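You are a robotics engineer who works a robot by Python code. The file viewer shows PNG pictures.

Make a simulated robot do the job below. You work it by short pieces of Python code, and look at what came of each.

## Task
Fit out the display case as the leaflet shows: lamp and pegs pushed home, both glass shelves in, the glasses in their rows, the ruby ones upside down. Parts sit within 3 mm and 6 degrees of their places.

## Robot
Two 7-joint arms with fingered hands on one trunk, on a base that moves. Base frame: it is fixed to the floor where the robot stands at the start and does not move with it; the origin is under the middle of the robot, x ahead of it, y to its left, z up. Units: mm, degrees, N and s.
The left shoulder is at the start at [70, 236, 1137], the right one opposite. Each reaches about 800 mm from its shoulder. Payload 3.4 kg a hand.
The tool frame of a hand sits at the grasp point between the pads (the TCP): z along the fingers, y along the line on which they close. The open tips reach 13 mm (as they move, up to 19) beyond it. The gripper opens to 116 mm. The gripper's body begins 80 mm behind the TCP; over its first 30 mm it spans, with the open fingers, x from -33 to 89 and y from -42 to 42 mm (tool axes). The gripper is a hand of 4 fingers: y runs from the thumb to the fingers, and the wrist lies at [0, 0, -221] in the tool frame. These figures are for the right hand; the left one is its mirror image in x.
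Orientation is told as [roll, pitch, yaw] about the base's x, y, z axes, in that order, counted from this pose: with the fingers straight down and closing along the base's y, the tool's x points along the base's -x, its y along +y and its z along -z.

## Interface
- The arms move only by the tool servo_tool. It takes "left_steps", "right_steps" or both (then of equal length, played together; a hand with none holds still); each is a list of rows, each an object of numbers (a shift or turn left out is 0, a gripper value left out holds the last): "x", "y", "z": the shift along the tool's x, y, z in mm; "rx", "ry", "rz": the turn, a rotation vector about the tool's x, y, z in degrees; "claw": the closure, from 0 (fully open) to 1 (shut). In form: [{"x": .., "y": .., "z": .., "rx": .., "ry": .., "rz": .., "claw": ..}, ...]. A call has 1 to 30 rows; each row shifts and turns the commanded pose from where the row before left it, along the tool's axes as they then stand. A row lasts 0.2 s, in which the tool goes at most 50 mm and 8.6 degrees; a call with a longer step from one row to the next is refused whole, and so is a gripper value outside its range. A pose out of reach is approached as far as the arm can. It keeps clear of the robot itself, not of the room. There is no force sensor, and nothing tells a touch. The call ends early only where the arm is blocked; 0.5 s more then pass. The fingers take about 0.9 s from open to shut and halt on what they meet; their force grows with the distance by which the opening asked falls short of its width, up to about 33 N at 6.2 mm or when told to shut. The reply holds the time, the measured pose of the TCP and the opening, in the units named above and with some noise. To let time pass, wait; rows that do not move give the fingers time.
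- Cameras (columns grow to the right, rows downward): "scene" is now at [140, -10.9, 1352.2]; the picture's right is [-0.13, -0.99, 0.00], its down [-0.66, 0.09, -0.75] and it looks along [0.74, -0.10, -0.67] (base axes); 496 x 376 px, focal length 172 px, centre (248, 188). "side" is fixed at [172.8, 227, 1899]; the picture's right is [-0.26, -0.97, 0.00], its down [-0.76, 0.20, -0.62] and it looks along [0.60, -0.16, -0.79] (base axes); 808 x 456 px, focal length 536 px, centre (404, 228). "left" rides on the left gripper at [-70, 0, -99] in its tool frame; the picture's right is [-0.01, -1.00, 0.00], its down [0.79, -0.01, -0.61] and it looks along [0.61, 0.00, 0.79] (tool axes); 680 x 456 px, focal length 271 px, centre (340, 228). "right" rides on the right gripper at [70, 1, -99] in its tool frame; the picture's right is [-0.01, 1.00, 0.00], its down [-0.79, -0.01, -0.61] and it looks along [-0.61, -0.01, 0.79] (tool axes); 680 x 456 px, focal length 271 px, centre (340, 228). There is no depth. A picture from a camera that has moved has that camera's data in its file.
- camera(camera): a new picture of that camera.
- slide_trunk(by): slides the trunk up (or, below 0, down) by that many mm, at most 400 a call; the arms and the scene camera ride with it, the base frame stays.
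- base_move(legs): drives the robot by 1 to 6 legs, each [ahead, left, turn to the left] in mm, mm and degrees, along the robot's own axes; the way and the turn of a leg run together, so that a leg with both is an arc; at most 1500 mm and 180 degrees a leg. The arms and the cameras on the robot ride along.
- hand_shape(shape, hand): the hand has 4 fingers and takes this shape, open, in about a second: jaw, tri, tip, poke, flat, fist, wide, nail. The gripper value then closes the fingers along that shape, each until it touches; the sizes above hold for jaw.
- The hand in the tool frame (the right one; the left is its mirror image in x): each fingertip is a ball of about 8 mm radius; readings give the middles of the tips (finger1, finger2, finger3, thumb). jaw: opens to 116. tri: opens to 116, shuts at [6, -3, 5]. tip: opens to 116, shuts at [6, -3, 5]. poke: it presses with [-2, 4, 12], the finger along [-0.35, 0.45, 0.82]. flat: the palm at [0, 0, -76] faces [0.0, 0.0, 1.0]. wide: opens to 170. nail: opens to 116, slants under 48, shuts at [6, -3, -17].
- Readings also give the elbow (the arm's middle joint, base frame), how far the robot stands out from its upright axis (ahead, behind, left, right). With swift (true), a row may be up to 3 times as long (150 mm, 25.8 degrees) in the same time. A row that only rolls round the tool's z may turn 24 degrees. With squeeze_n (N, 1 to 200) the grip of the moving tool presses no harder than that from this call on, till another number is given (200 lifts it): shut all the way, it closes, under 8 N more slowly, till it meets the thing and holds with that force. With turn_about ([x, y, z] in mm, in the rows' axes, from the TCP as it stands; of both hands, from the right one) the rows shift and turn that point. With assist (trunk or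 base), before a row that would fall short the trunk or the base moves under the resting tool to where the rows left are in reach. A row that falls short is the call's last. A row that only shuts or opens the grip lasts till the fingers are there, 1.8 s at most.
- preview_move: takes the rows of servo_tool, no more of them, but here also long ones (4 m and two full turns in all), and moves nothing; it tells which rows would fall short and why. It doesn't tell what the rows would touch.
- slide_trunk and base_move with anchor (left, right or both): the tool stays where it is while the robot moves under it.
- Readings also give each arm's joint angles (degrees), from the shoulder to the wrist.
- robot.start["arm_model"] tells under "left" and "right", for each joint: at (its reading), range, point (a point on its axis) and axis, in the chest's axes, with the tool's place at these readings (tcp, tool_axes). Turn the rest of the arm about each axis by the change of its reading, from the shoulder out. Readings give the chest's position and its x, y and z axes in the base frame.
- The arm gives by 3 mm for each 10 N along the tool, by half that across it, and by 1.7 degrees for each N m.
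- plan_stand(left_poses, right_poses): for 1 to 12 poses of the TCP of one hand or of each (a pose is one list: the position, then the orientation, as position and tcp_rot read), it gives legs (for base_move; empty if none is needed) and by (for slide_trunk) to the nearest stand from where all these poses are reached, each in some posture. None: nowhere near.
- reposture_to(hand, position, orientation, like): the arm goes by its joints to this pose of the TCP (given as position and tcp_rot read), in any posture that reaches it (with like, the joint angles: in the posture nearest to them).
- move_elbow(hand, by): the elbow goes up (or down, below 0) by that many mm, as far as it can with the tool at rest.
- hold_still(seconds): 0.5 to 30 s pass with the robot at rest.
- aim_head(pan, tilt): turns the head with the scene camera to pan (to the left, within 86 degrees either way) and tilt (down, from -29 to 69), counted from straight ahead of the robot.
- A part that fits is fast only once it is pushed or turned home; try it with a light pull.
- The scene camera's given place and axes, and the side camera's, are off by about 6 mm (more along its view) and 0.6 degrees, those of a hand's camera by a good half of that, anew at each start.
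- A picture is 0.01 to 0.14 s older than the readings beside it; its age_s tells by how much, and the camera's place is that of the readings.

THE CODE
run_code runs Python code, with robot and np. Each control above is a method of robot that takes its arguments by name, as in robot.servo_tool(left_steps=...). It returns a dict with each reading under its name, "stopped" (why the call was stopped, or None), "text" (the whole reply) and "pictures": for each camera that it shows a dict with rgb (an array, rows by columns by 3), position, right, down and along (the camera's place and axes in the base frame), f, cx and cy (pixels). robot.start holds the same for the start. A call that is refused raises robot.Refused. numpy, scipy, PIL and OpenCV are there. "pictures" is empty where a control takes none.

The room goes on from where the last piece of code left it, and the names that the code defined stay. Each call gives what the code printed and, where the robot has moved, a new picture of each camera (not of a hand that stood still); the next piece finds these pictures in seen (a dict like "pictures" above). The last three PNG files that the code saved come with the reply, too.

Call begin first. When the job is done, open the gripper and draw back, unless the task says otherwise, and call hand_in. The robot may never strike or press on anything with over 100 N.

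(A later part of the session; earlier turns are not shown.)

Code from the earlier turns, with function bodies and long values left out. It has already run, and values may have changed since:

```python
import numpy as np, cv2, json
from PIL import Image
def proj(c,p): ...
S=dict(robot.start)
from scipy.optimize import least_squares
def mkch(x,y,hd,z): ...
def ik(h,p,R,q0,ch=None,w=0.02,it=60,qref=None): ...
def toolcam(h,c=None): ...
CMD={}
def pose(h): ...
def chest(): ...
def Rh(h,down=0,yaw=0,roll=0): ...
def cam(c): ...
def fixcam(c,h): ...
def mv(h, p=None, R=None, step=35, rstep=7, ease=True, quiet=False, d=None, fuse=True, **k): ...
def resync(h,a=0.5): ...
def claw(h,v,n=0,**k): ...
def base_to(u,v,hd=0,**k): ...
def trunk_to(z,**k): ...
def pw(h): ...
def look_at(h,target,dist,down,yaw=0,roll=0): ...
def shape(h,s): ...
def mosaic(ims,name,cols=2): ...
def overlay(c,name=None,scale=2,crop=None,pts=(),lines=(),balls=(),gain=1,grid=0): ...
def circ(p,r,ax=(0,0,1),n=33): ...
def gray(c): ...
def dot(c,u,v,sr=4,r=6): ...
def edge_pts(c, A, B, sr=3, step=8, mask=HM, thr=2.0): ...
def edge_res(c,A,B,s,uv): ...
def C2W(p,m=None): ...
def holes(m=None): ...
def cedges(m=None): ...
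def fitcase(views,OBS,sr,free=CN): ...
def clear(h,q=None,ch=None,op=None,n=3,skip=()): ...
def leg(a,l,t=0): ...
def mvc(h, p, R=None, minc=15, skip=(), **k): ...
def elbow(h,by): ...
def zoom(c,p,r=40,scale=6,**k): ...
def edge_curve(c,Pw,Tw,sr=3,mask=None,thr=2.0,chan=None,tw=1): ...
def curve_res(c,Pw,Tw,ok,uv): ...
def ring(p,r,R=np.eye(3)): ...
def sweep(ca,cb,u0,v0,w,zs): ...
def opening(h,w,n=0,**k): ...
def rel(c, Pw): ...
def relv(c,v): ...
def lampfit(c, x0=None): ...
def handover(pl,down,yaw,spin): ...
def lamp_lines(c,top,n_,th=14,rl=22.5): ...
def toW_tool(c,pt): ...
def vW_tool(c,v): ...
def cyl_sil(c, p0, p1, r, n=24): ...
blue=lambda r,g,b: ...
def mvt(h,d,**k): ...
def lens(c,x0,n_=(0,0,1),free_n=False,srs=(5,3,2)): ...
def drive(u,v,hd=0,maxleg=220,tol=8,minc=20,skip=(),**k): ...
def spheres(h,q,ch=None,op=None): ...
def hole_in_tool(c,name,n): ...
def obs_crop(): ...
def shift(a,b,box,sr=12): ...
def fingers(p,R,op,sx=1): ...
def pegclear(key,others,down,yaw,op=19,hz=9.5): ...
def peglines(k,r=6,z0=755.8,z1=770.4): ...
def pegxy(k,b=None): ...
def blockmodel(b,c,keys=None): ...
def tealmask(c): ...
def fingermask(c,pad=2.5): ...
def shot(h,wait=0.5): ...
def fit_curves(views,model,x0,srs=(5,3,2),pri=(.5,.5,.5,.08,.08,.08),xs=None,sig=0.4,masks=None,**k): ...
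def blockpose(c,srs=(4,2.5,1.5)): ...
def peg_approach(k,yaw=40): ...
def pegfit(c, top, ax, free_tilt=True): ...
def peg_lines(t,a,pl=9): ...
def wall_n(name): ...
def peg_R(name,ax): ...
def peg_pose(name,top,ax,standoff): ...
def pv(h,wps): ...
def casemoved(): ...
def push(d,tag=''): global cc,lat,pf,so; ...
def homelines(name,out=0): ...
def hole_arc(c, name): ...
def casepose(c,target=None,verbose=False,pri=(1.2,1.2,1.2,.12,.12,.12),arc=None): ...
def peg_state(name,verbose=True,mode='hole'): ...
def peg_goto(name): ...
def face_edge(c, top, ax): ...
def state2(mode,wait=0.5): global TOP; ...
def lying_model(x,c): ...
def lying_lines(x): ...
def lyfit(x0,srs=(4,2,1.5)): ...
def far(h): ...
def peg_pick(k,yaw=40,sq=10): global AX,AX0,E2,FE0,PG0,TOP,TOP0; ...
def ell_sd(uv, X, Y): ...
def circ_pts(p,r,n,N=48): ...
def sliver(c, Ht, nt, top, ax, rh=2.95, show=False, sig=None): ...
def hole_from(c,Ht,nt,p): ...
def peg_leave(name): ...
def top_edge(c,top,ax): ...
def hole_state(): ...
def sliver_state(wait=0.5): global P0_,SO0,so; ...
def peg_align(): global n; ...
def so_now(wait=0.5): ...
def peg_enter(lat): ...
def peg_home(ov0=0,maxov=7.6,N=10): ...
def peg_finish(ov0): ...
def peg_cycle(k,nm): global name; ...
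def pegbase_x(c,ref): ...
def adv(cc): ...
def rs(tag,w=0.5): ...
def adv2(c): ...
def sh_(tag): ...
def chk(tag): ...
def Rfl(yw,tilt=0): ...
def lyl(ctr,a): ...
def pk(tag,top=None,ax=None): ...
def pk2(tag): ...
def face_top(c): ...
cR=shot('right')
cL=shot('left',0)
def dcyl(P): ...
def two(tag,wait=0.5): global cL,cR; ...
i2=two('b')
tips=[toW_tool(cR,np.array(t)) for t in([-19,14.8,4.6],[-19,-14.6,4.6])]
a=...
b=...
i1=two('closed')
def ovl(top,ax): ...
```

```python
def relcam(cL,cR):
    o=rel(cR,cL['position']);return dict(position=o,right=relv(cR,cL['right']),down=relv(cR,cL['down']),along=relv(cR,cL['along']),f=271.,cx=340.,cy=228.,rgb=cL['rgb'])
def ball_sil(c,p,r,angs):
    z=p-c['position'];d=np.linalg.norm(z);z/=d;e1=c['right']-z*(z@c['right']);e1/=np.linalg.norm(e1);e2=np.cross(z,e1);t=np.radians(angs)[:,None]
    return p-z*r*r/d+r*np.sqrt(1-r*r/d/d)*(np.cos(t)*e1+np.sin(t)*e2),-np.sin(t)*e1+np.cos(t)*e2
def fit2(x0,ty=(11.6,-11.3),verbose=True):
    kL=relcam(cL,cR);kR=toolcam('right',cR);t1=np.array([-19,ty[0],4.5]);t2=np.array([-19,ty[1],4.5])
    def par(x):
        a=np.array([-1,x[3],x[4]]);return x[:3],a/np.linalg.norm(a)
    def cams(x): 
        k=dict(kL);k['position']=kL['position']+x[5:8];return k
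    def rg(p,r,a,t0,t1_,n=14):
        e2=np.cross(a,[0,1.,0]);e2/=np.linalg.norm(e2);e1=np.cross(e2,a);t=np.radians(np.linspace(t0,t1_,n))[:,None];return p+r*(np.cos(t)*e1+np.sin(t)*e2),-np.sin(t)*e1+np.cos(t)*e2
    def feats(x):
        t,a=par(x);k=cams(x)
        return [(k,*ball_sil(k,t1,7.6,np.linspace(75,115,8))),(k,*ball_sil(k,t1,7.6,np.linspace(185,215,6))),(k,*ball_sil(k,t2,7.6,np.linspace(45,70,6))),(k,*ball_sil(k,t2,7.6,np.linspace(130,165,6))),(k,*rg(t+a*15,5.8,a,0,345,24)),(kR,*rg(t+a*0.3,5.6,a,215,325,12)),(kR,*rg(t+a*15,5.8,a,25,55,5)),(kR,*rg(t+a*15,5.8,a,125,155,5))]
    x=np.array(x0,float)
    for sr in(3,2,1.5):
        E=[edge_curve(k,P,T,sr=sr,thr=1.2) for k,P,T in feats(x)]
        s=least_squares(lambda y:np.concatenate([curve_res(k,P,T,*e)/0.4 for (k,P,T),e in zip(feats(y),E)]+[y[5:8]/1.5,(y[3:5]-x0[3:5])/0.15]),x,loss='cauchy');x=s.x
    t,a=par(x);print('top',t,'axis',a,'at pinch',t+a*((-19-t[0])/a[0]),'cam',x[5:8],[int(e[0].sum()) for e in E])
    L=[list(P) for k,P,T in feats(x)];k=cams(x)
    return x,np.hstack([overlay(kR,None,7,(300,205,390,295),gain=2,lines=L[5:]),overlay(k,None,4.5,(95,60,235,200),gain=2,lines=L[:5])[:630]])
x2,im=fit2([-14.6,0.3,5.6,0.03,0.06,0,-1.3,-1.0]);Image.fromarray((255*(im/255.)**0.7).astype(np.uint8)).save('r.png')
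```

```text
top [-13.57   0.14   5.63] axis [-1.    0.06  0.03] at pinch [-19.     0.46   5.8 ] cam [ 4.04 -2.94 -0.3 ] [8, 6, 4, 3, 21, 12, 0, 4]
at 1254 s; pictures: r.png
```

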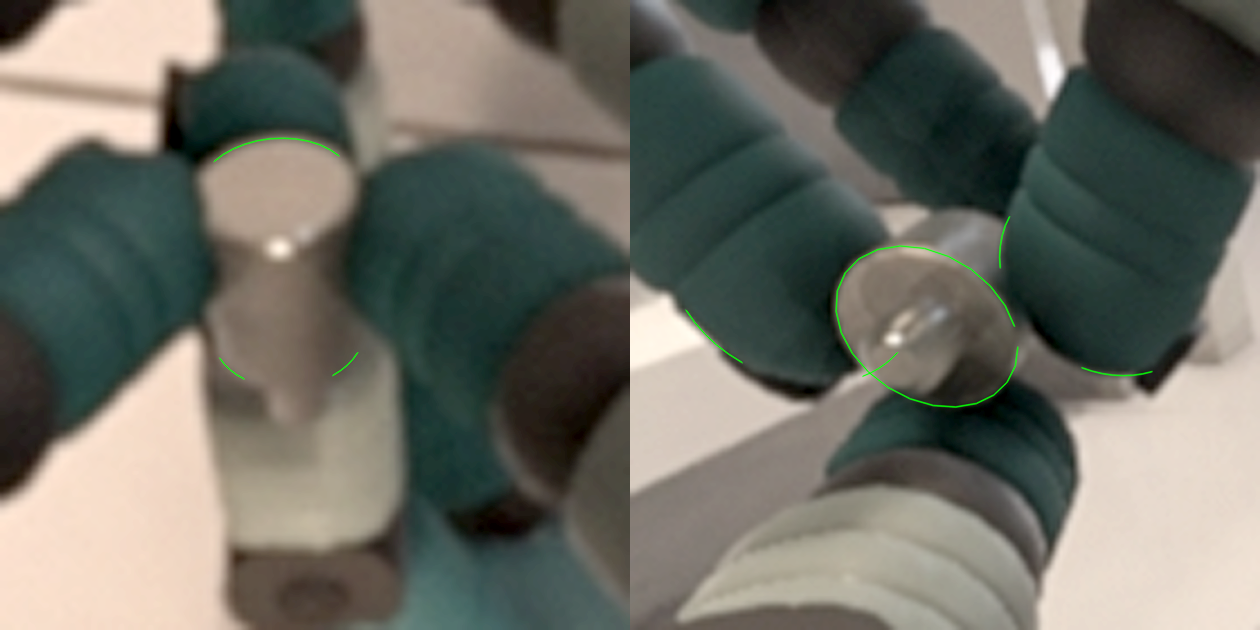

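```python
opening('right',12.3,squeeze_n=4)
mvt('right',[0,-0.3,1.3],step=0.45,quiet=True,ease=False);i0=two('open')
claw('right',1,squeeze_n=4);i1=two('closed')
x2,im=fit2([-13.6,0.3,4.5,0.05,0.03,1,-2,-0.5]);Image.fromarray(np.vstack([i0,(255*(im/255.)**0.7).astype(np.uint8)])).save('r.png')
```

```text
right opening 11.5 [[19.1, 13.8, 5.2], [-19.3, 13.9, 4.5], [-18.8, -14.0, 4.5], [19.0, -14.0, 4.7]]
open anvil [-18.86  -2.13  18.65] [[-19.3, 13.9, 4.5], [-19.5, -15.0, 4.4]]
right opening 0.1 [[18.8, 8.1, 5.7], [-18.7, 10.6, 6.2], [-19.4, -12.1, 4.6], [18.6, -4.6, 4.9]]
closed anvil [-19.    -2.11  18.77] [[-18.7, 10.6, 6.2], [-19.4, -12.1, 4.6]]
top [-13.9   -0.35   4.77] axis [-0.99  0.11 -0.07] at pinch [-19.     0.2    4.41] cam [ 0.5  -1.23 -1.98] [8, 3, 5, 5, 22, 12, 5, 4]
at 1257 s; pictures: scene, side, r.png
```

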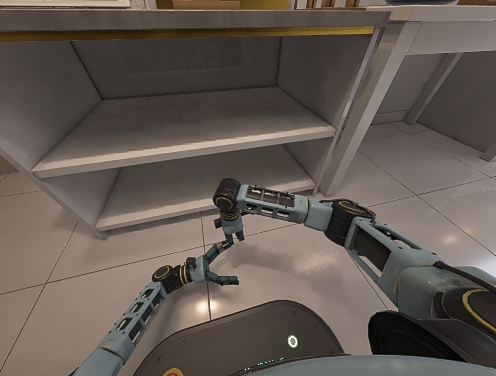

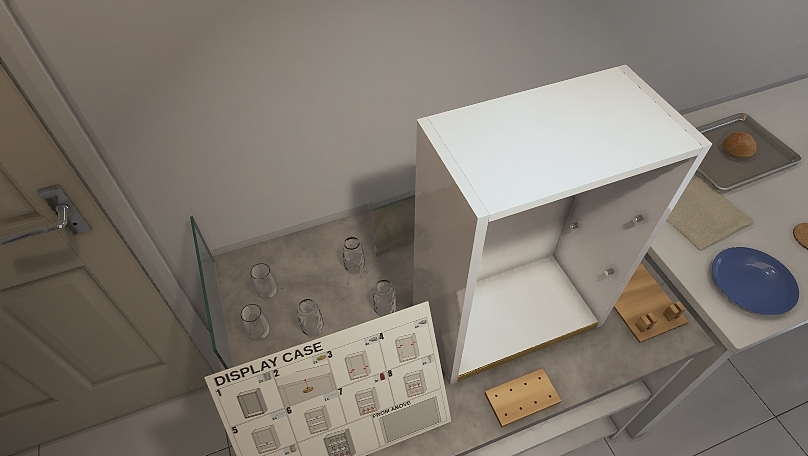

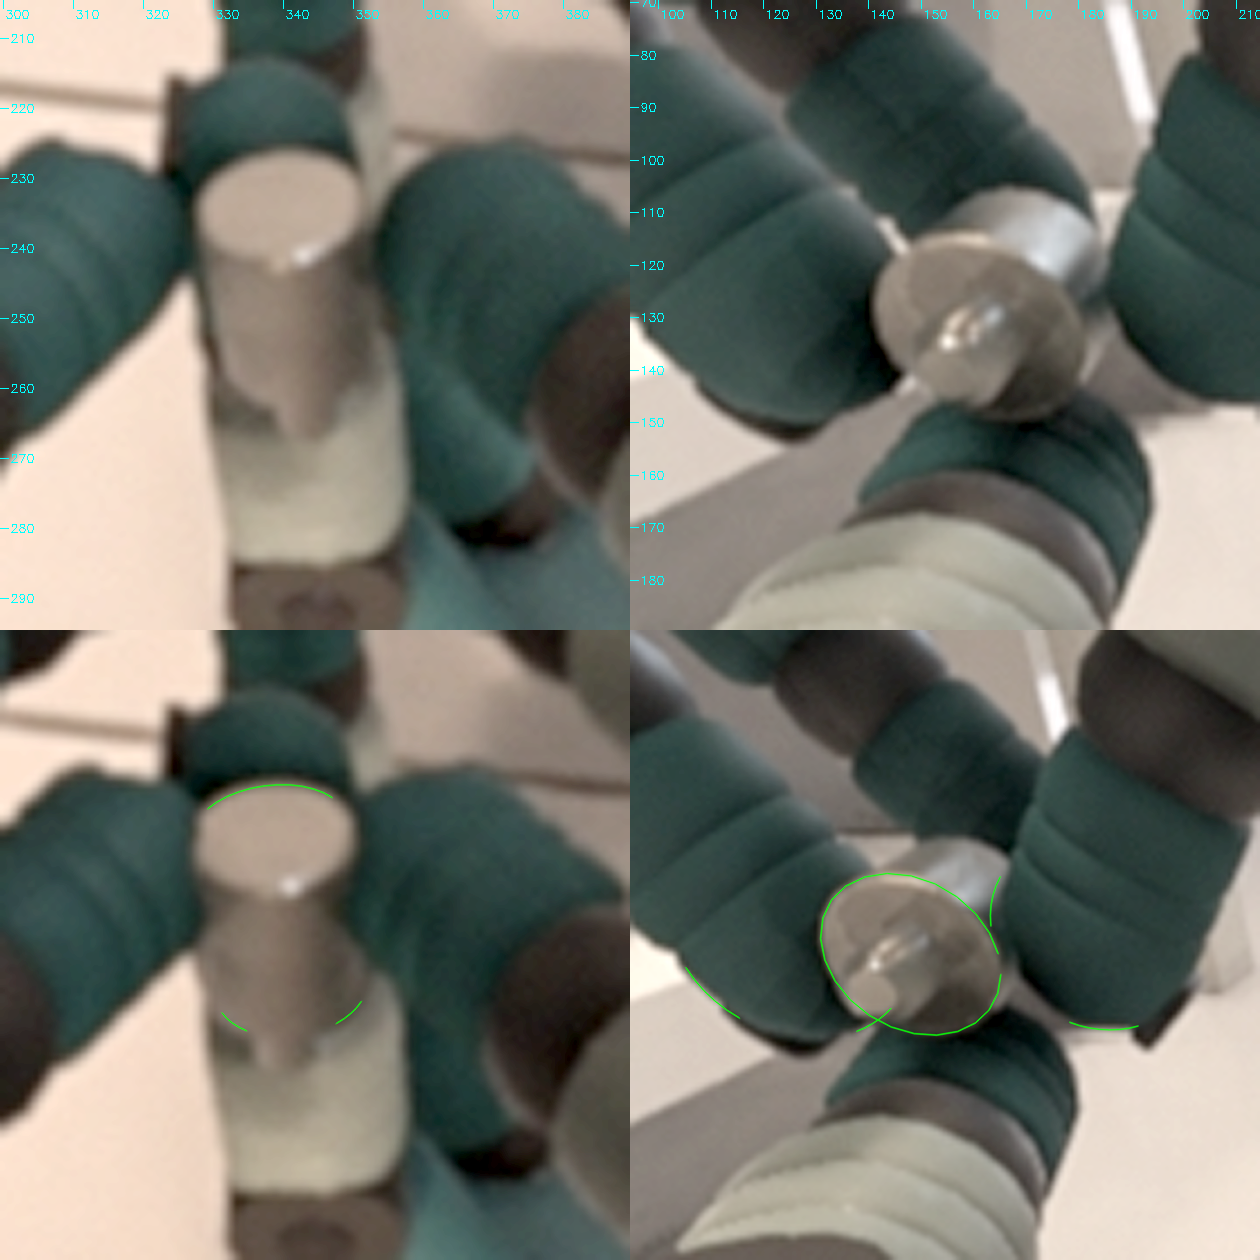

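```python
claw('right',1,squeeze_n=8);mvt('right',[0,0,-3],step=1,quiet=True,ease=False)
i0=two('off');f0=face_top(cR);cR0=cR;i1=two('later',15);print(f0,face_top(cR),shift(cR0,cR,(328,222,351,268),3))
Image.fromarray(np.vstack([i0,i1])).save('r.png')
```

```text
right opening 0.1 [[18.9, 7.8, 3.8], [-18.7, 10.6, 6.2], [-19.4, -12.1, 4.6], [19.3, -5.0, 3.5]]
off anvil [-20.2   -3.24  19.75] [[-18.7, 10.6, 6.2], [-19.4, -12.1, 4.6]]
later anvil [-20.19  -3.25  19.76] [[-18.7, 10.6, 6.2], [-19.4, -12.1, 4.6]]
226.63203189960277 226.7007989026449 (array([0., 0.]), 1.0)
at 1274 s; pictures: scene, side, r.png
```

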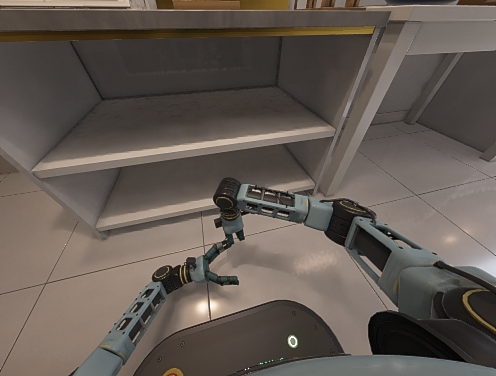

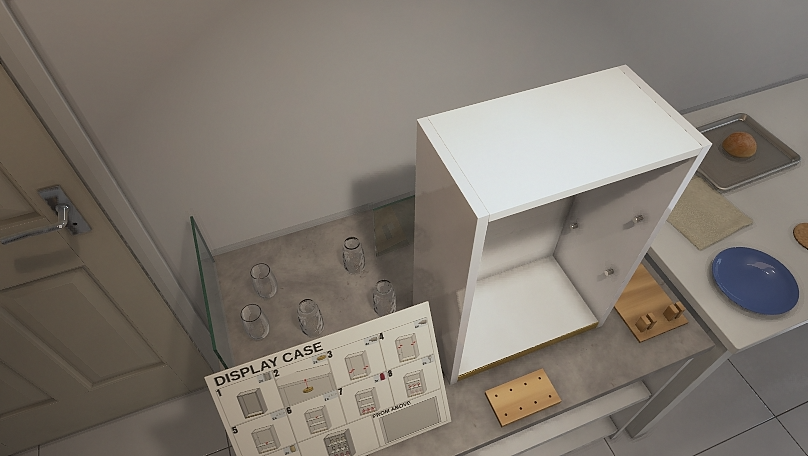

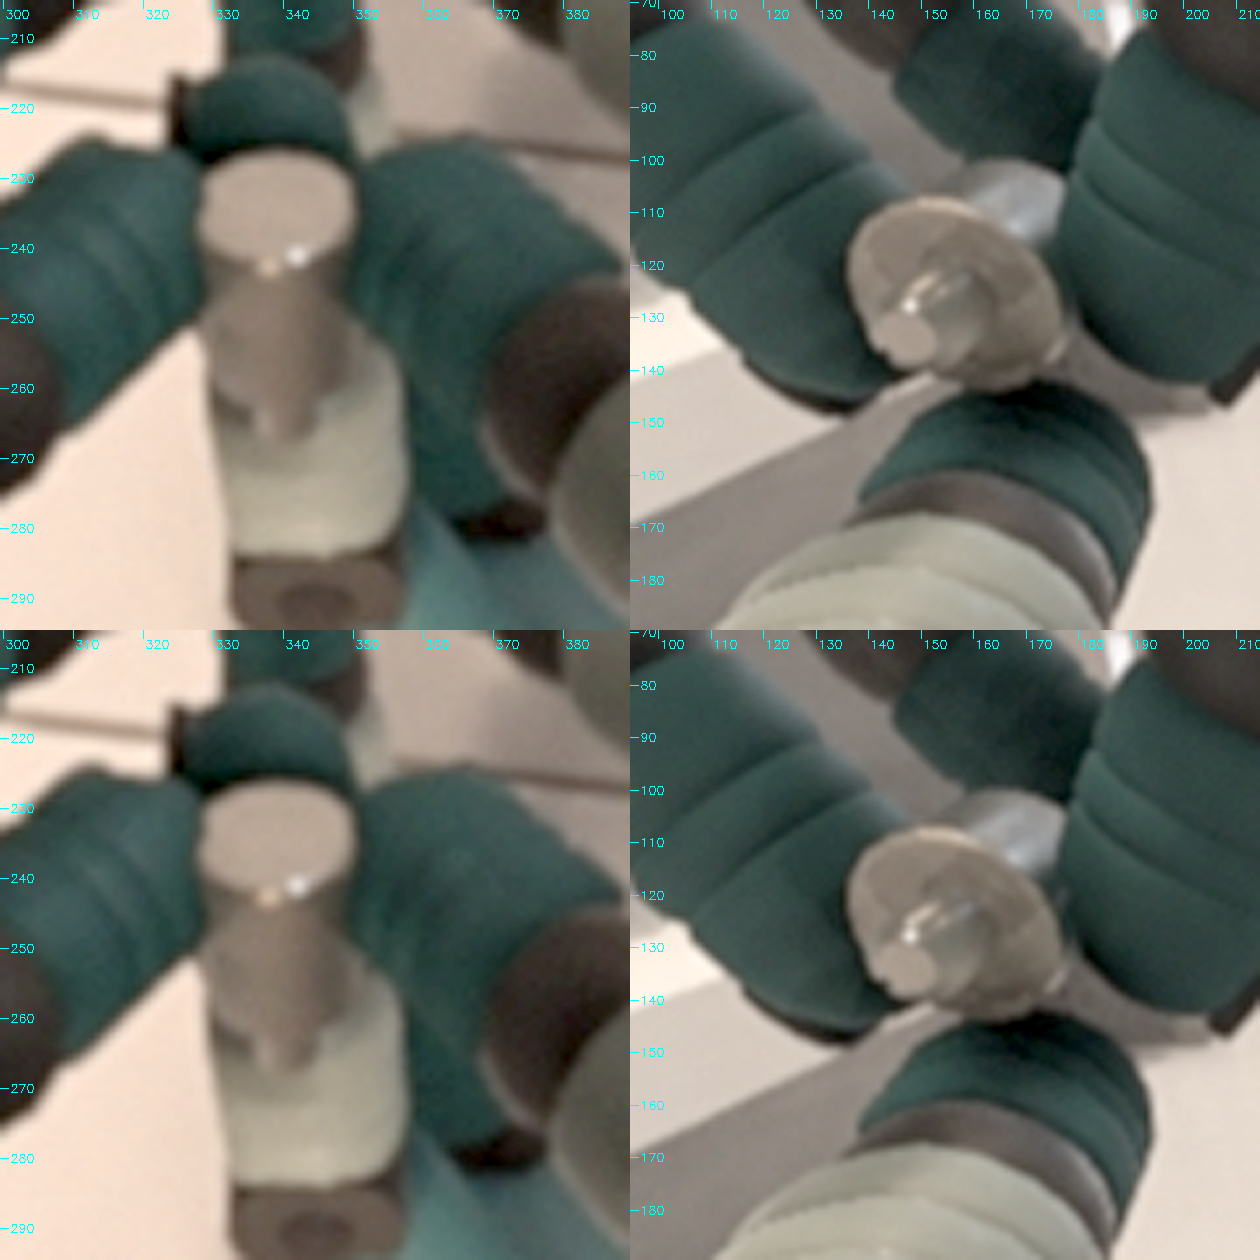

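```python
x2,im=fit2([-13.9,-0.3,4.6,0.02,0.0,0.5,-1.5,-1.5]);TOPn=x2[:3].copy();AXn=np.array([-1,x2[3],x2[4]]);AXn/=np.linalg.norm(AXn)
def chk(tag):
    c=shot('right');tc=toolcam('right',c);print(tag,S['t'],S['right_fingertips'][1],S['right_fingertips'][2],S['right_joint angles']);return overlay(tc,None,6,(310,210,370,280),gain=2,lines=peg_lines(TOPn,AXn))
ims=[chk('start')]
mv('right',d=[0,-15,30],step=8,quiet=True)
mv('right',[190,-360,180],Rfl(90),step=25,quiet=True)
for y_ in(30,-30,-90,-160): mv('right',[190,-360,180],Rfl(y_),rstep=6,ease=y_ in(30,-160),quiet=True)
ims.append(chk('turned'))
mv('left',[200,-40,300],Rh('left',0,-80),quiet=True);mv('left',[185,60,463],Rh('left',0,-60),quiet=True)
Image.fromarray(np.hstack(ims)).save('r.png')
for cz in(1050,1100,1150):
  for yaw_ in(15,25,35):
    ch=mkch(30,-93,0,cz);Rb=Rh('right',3,yaw_);p=pegxy((0,3))-Rb@(TOPn+AXn*19)
    q,e=ik('right',p,Rb,[-10,25,-15,125,0,-30,100],ch);print(cz,yaw_,q.round(),round(e,1),clear('right',q,ch,op=5))
```

```text
top [-14.14   0.16   4.98] axis [-1.    0.02 -0.06] at pinch [-19.     0.25   4.69] cam [ 4.74 -2.43 -0.6 ] [4, 2, 2, 4, 14, 12, 5, 2]
start 1275.0 [-18.7, 10.6, 6.2] [-19.4, -12.1, 4.6] [56.0, 22.0, -71.0, 92.0, 58.8, -95.1, -125.1]
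turned 1291.6 [-18.7, 10.6, 6.2] [-19.4, -12.1, 4.6] [22.7, 49.8, -34.2, 117.4, 54.7, -101.5, 113.9]
1050 15 [-32.  14. -10. 127.  -9.  -7. 105.] 0.0 [(-8, 'tip', 'block'), (15, 'finger', 'table'), (95, 'tip', 'caseB')]
1050 25 [-28.  31. -11. 126.   6.  -3. 105.] 0.0 [(-8, 'tip', 'block'), (15, 'finger', 'table'), (93, 'tip', 'caseB')]
1050 35 [-23.  48. -16. 122.  20.   5. 105.] 0.0 [(-8, 'tip', 'block'), (15, 'finger', 'table'), (92, 'tip', 'caseB')]
1100 15 [-31.  12. -10. 117. -10.   2. 104.] 0.0 [(-8, 'tip', 'block'), (15, 'finger', 'table'), (95, 'tip', 'caseB')]
1100 25 [-27.  29. -14. 116.   4.   6. 104.] 0.0 [(-8, 'tip', 'block'), (15, 'finger', 'table'), (93, 'tip', 'caseB')]
1100 35 [-20.  45. -21. 112.  15.  12. 105.] 0.0 [(-8, 'tip', 'block'), (15, 'finger', 'table'), (92, 'tip', 'caseB')]
1150 15 [-29.   9. -10. 106. -11.  11. 104.] 0.0 [(-8, 'tip', 'block'), (15, 'finger', 'table'), (95, 'tip', 'caseB')]
1150 25 [-24.  26. -16. 104.   1.  14. 104.] 0.0 [(-8, 'tip', 'block'), (15, 'finger', 'table'), (93, 'tip', 'caseB')]
1150 35 [-16.  41. -26. 101.  11.  20. 106.] 0.0 [(-8, 'tip', 'block'), (15, 'finger', 'table'), (92, 'tip', 'caseB')]
at 1296 s; pictures: scene, right, left, side, r.png
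```

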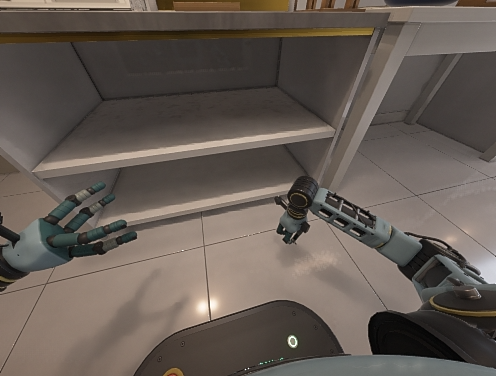

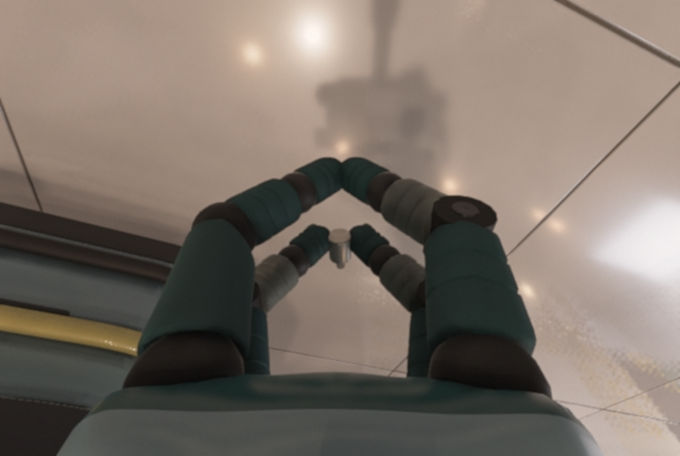

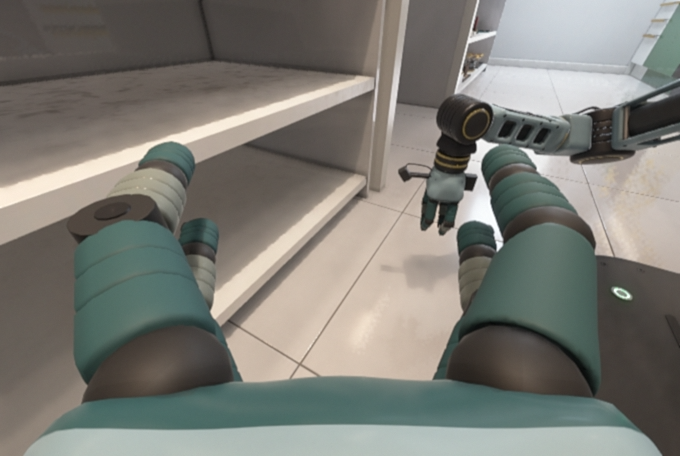

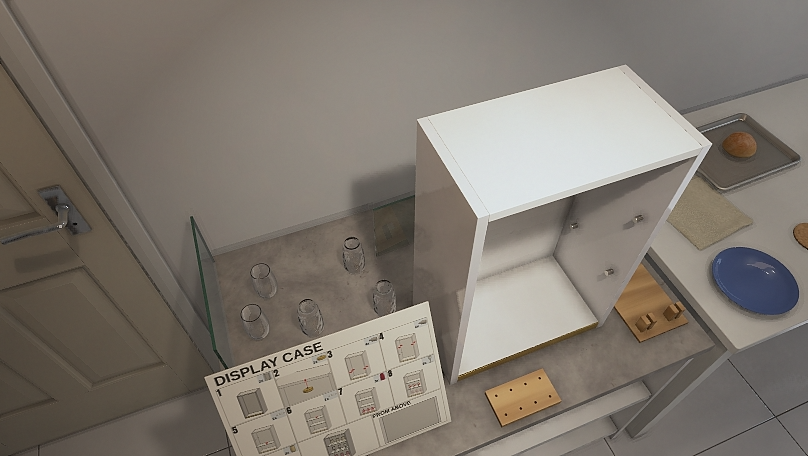

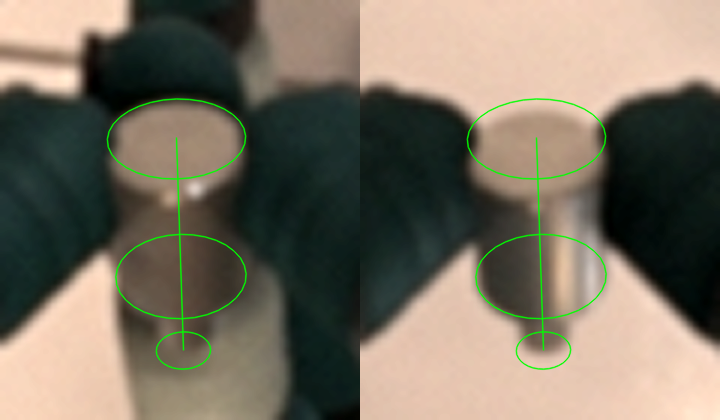

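```python
AXn=np.array([-0.996,0.02,0.085]);TOPn=np.array([-14.1,0.1,4.0])
ims=[]
mv('right',[260,-330,260],Rh('right',45,20),step=20,rstep=5,quiet=True)
mv('right',[300,-290,380],Rh('right',15,20),step=20,rstep=5,quiet=True);ims.append(chk('pitched'))
print(clear('right'),clear('left'))
trunk_to(970);ims.append(chk('raised'));print(pose('right')[0],pose('left')[0])
Image.fromarray(np.hstack(ims)).save('r.png')
for bu in(-60,-20):
    ch=mkch(bu,-93,0,970);Rb=Rh('right',5,20);p=pegxy((0,3))-Rb@(TOPn+AXn*19)
    q,e=ik('right',p,Rb,S['right_joint angles'],ch);print(bu,q.round(),round(e,1),clear('right',q,ch,op=5))
```

```text
pitched 1301.7 [-18.5, 10.8, 4.6] [-18.5, -10.6, 6.0] [-1.5, 48.6, -12.0, 140.1, 15.2, -45.8, 125.3]
[(129, 'tip', 'table'), (320, 'hand', 'table2'), (347, 'cam', 'block')] [(194, 'tip', 'table'), (364, 'tip', 'leafbase'), (373, 'tip', 'leaf0')]
chest [-211.01 -120.59  972.  ]
raised 1308.8 [-18.5, 10.8, 4.6] [-18.5, -10.6, 6.0] [-1.3, 49.6, -12.2, 140.3, 15.0, -45.6, 126.4]
[ 298.61 -291.58  832.4 ] [187.33  59.38 915.7 ]
-60 [ -2.  37. -19. 125.  -2. -26. 125.] 0.0 [(-8, 'tip', 'block'), (17, 'finger', 'table'), (95, 'tip', 'caseB')]
-20 [-12.  37. -15. 133.  -6. -26. 127.] 0.0 [(-8, 'tip', 'block'), (17, 'finger', 'table'), (95, 'tip', 'caseB')]
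at 1309 s; pictures: scene, right, left, side, r.png
```

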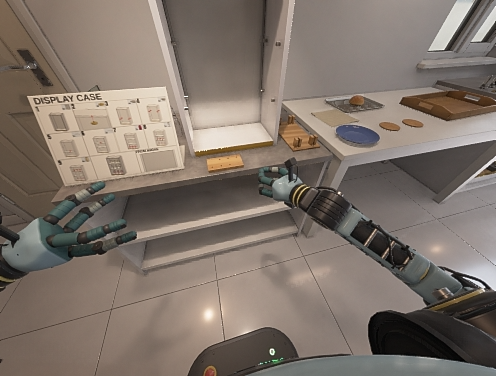

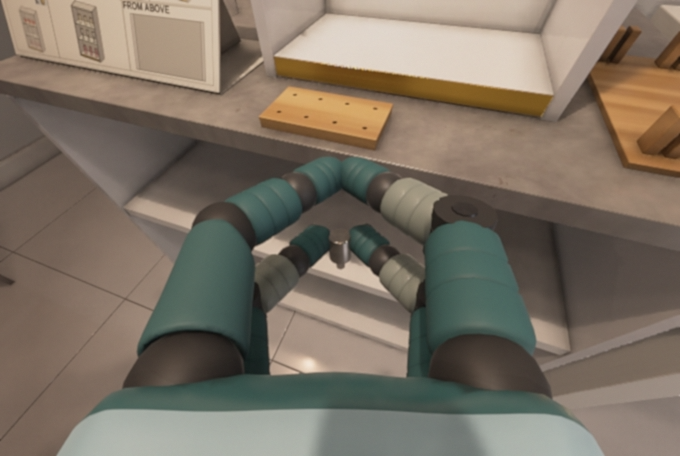

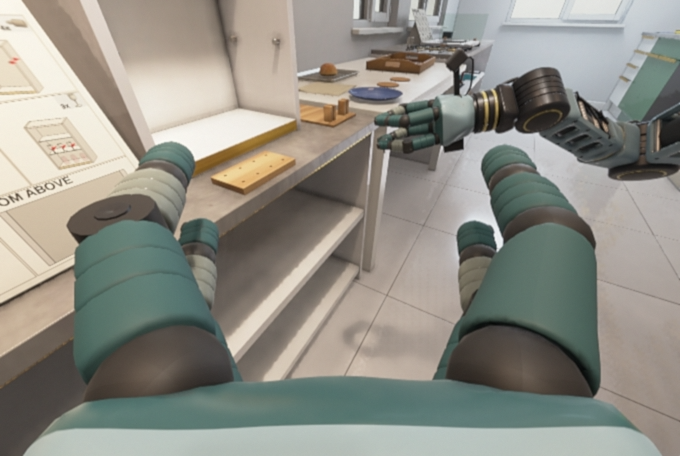

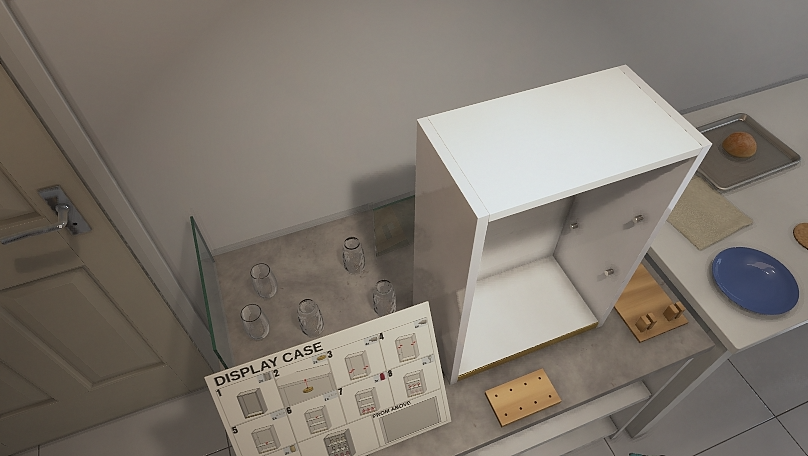

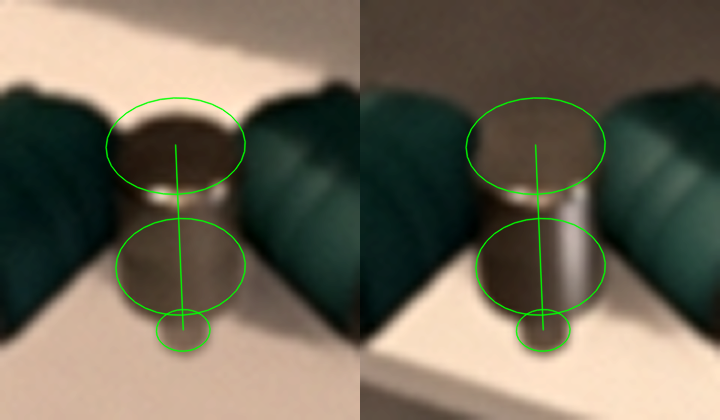

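```python
TOPn=np.array([-14.1,0.1,2.9]);AXn=np.array([-0.997,0.02,0.07]);AXn/=np.linalg.norm(AXn)
drive(-50,-93,0)
Hb=pegxy((0,3));Rb=Rh('right',4,20);tipn=TOPn+AXn*24
mvc('right',Hb+[0,0,35]-Rb@tipn,Rb,quiet=True,minc=5,step=20)
mv('right',Hb+[0,0,12]-Rb@tipn,Rb,step=8)
c=shot('right');cb,dx,e=blockpose(c);print(dx,e,'hole in tool',rel(cb,Hb),'tip',tipn)
tc=toolcam('right',c)
Image.fromarray(np.hstack([overlay(cb,None,8,(305,215,375,305),gain=2,lines=[circ(Hb,2.95,[0,0,1])],grid=10),overlay(tc,None,8,(305,215,375,305),gain=2,lines=peg_lines(TOPn,AXn))])).save('r.png')
```

```text
base [-53.7 -91.9   0.4] legs 1 t 1310.7 clear (38, 'tip', 'block', 'right')
right -> [ 488.58 -249.73  804.46] err [-0.9  1.5  0. ] [-0.21  0.24  0.  ] q [ -4  36 -16 129  -1 -28 124] open 0.1
[ 0.06 -1.76 -1.01  0.01  0.01 -0.01] 0.06949861600750411 hole in tool [-51.2    2.54   5.49] tip [-38.04   0.58   4.58]
at 1314 s; pictures: scene, right, left, side, r.png
```

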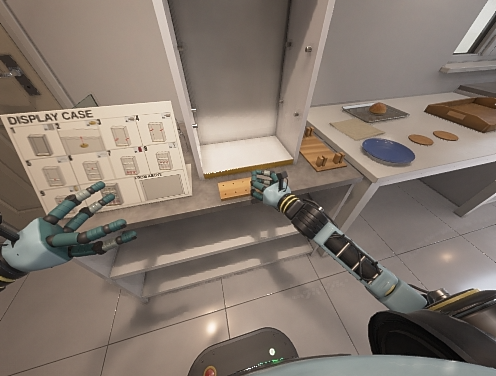

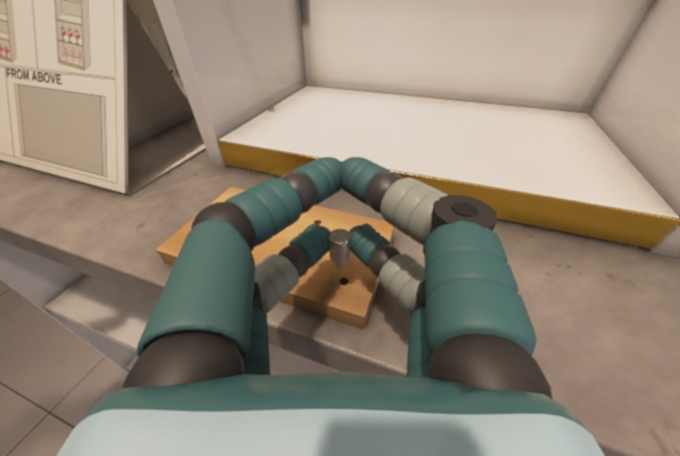

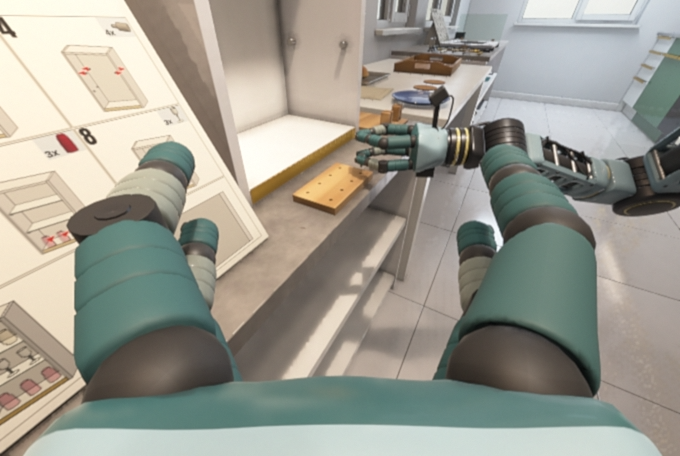

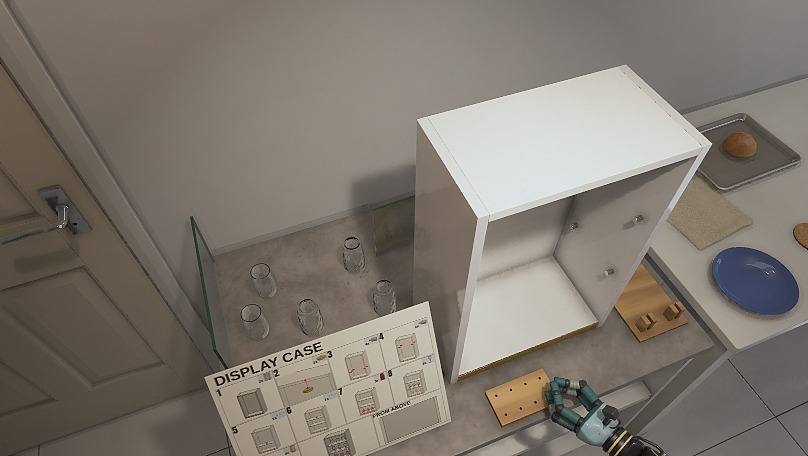

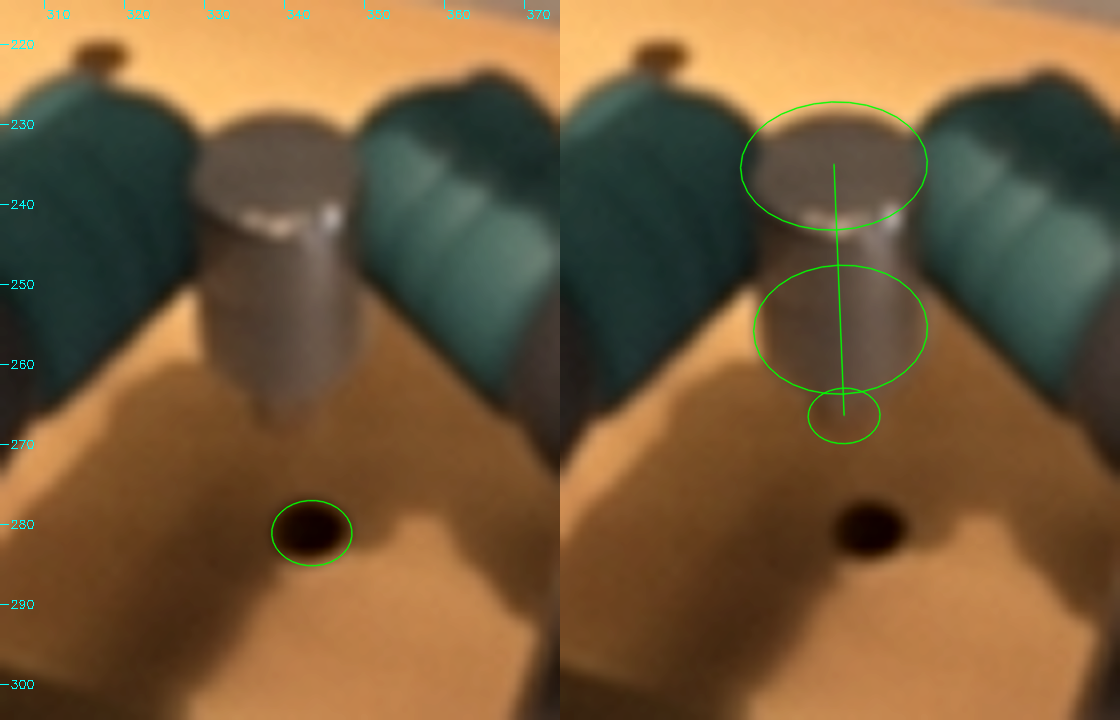

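```python
ims=[]
def bl(tag):
    c=shot('right');cb,dx,e=blockpose(c);h=rel(cb,Hb);v=h-tipn;so=v@AXn;print(tag,'so %.1f'%so,'lat',(v-so*AXn).round(2),'cmd z %.1f'%CMD['right'][0][2],S['right_fingertips'][1:3])
    ims.append(overlay(toolcam('right',c),None,6,(310,215,370,290),gain=2,lines=peg_lines(TOPn,AXn)[:2]));return so,v-so*AXn
mv('right',d=Rb@np.array([0,1.7,-0.4])+[0,0,-9],step=2.5,quiet=True);so,lat=bl('near')
mv('right',d=Rb@(lat-[0,0,0.4])*0.8+[0,0,-(so-0.5)],step=1.2,quiet=True,ease=False);so,lat=bl('rim')
for i in range(2):
    mv('right',d=[0,0,-1.3],step=0.65,quiet=True,ease=False);so,lat=bl(i)
Image.fromarray(np.hstack(ims)).save('r.png')
```

```text
near so 4.2 lat [ 0.09 -0.19  1.27] cmd z 795.5 [[-18.5, 10.8, 4.6], [-18.5, -10.6, 6.0]]
rim so 0.9 lat [0.08 0.31 1.01] cmd z 791.9 [[-18.5, 10.8, 4.6], [-18.5, -10.6, 6.0]]
0 so -0.1 lat [0.06 0.27 0.83] cmd z 790.6 [[-18.5, 10.8, 4.6], [-18.5, -10.6, 6.0]]
1 so -0.2 lat [0.09 0.13 1.29] cmd z 789.3 [[-18.5, 10.8, 4.6], [-18.5, -10.6, 6.0]]
at 1321 s; pictures: scene, right, left, side, r.png
```

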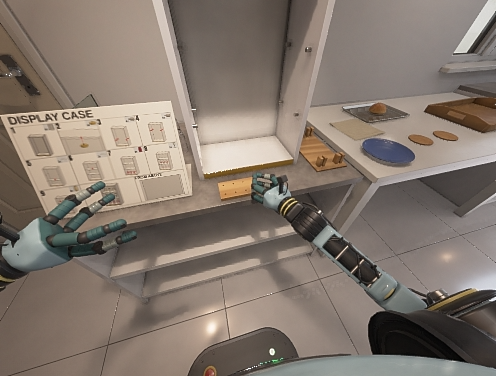

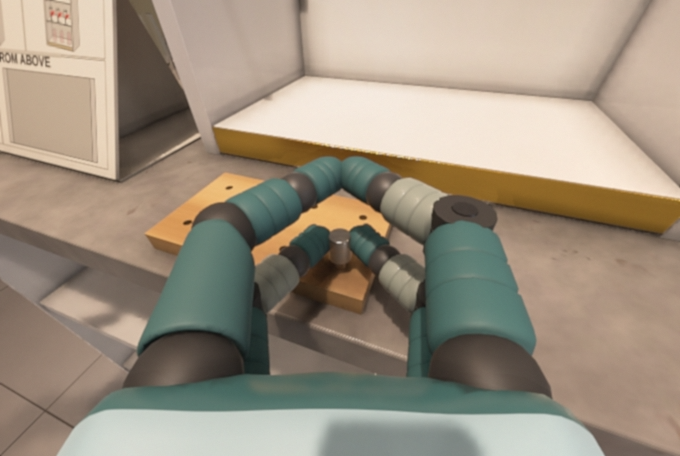

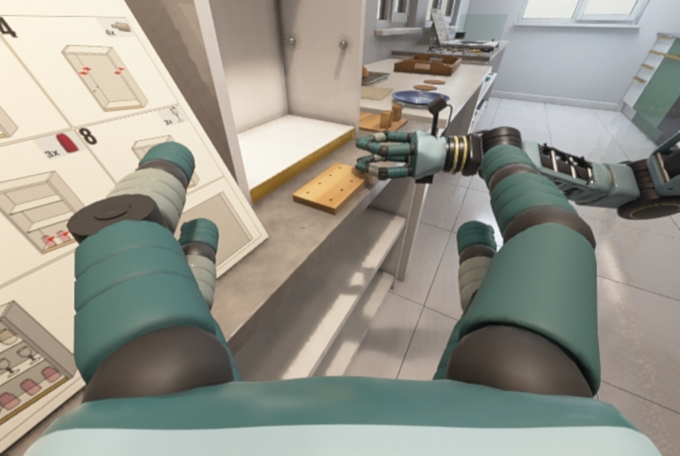

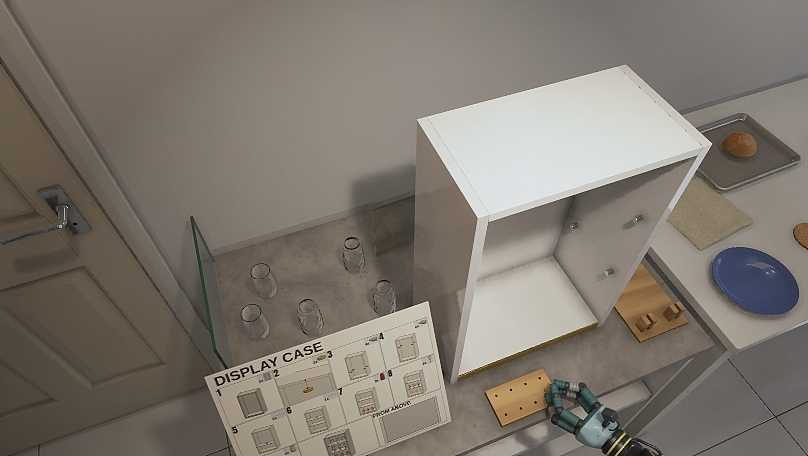

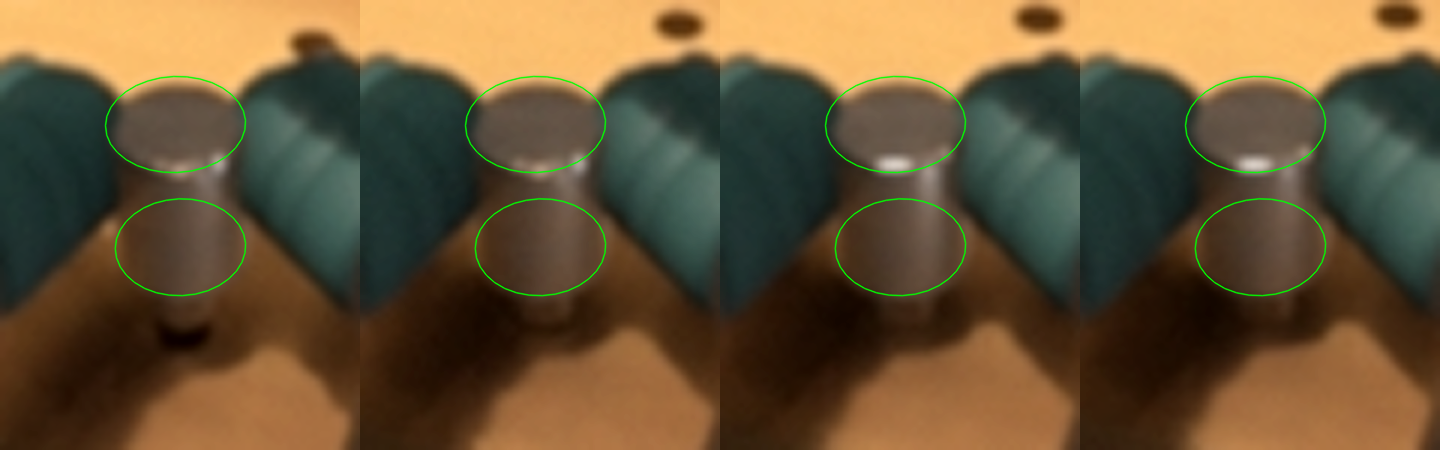

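```python
ims=[]
mv('right',d=Rb@np.array([0,0.1,1.1])+[0,0,0.8],step=0.6,quiet=True,ease=False);so,lat=bl('shift')
for i in range(3):
    mv('right',d=[0,0,-1.3],step=0.65,quiet=True,ease=False);so0=so;so,lat=bl(i)
    if so>so0-0.2 and i>0:break
Image.fromarray(np.hstack(ims)).save('r.png')
```

```text
shift so -0.3 lat [0.04 0.26 0.56] cmd z 790.0 [[-18.5, 10.8, 4.6], [-18.5, -10.6, 6.0]]
0 so -0.8 lat [0.07 0.28 0.89] cmd z 788.7 [[-19.4, 11.6, 5.7], [-18.5, -10.6, 6.0]]
1 so -1.2 lat [0.02 0.62 0.15] cmd z 787.4 [[-19.4, 11.6, 5.7], [-18.5, -10.6, 6.0]]
2 so -1.6 lat [ 0.02  0.99 -0.04] cmd z 786.1 [[-19.4, 11.6, 5.7], [-18.5, -10.6, 6.0]]
at 1326 s; pictures: scene, left, side, r.png
```

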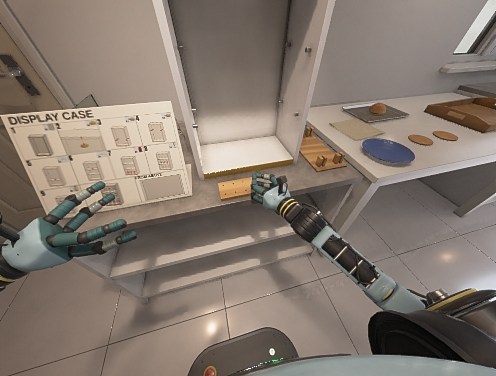

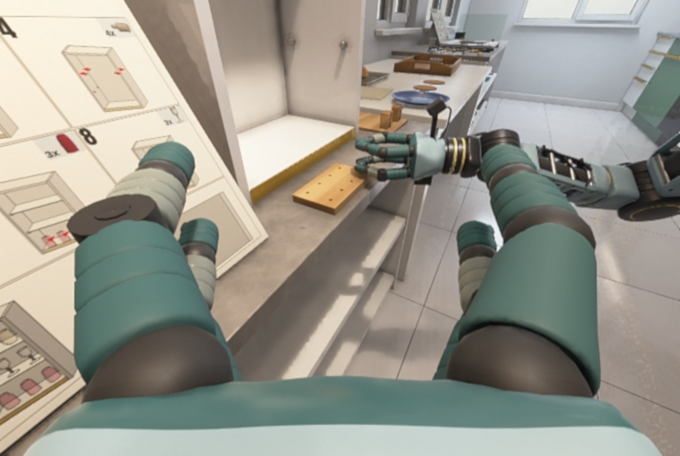

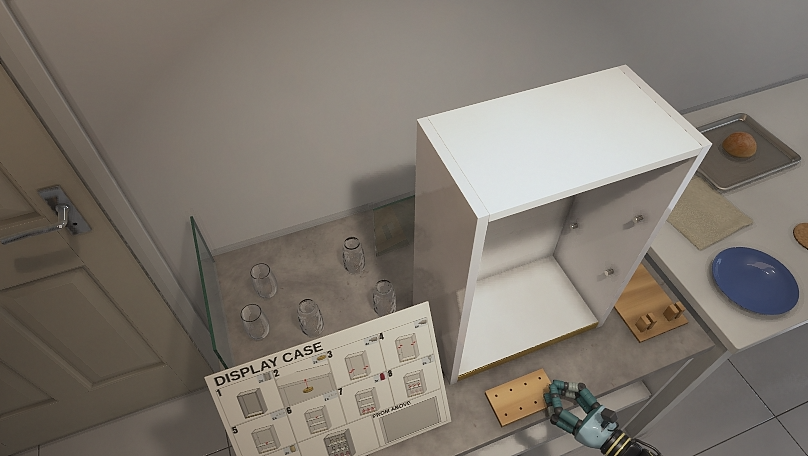

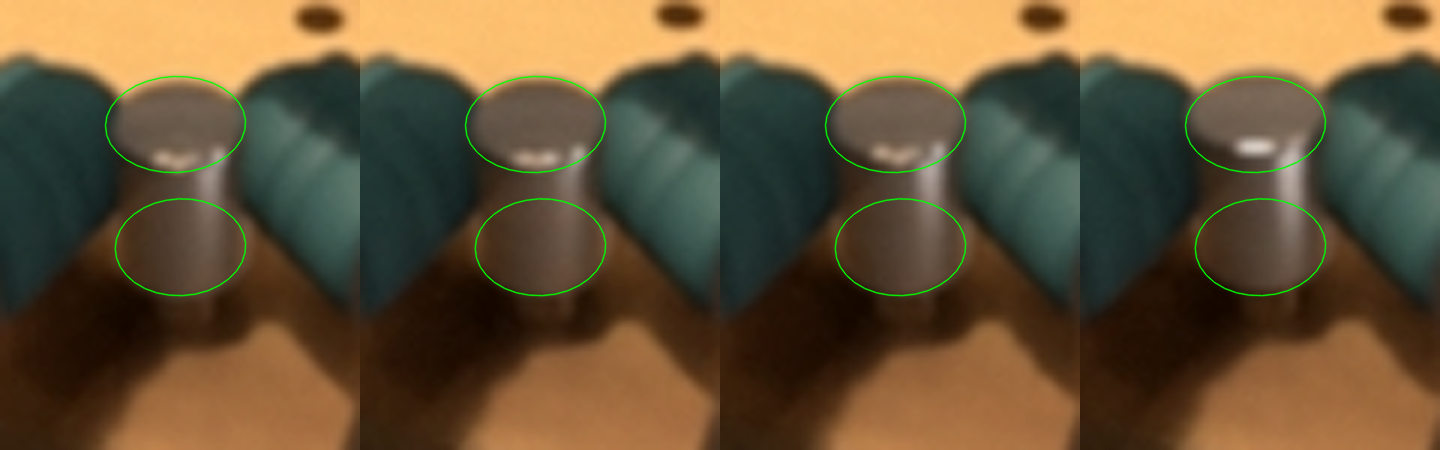

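```python
ims=[]
mv('right',d=[0,0,11],step=2,quiet=True,ease=False);so,lat=bl('up')
mvc('left',[400,-70,860],Rh('left',5,-75),quiet=True)
mvc('left',[430,-150,812],Rh('left',0,-70),minc=12)
cR=shot('right');cL=shot('left',0);u=proj(cL,Hb);print(u)
cb,dx,e=blockpose(cR)
a=overlay(cb,None,8,(305,215,375,295),gain=2,grid=10,lines=[circ(Hb,2.95,[0,0,1])]);b=overlay(cL,None,8,(u[0]-40,u[1]-55,u[0]+40,u[1]+25),gain=2,grid=10,lines=[circ(Hb,2.95,[0,0,1])])
Image.fromarray((255*(np.hstack([a,b[:640]])/255.)**0.7).astype(np.uint8)).save('r.png')
```

```text
up so 7.0 lat [ 0.01 -0.46  0.29] cmd z 797.1 [[-19.2, 11.8, 5.2], [-18.5, -10.6, 6.0]]
left -> [ 430. -150.  812.] err [-1.2 -4.   0.4] [ 0.1  -0.03 -0.2 ] q [ 31  36 -51 110 106 -19  32] open 115.0
   clear [(15, 'tip', 'block'), (39, 'finger', 'table'), (70, 'finger', 'leaf0')] elbow [156. 286. 780.]
[307.6  192.61]
at 1332 s; pictures: scene, right, left, side, r.png
```

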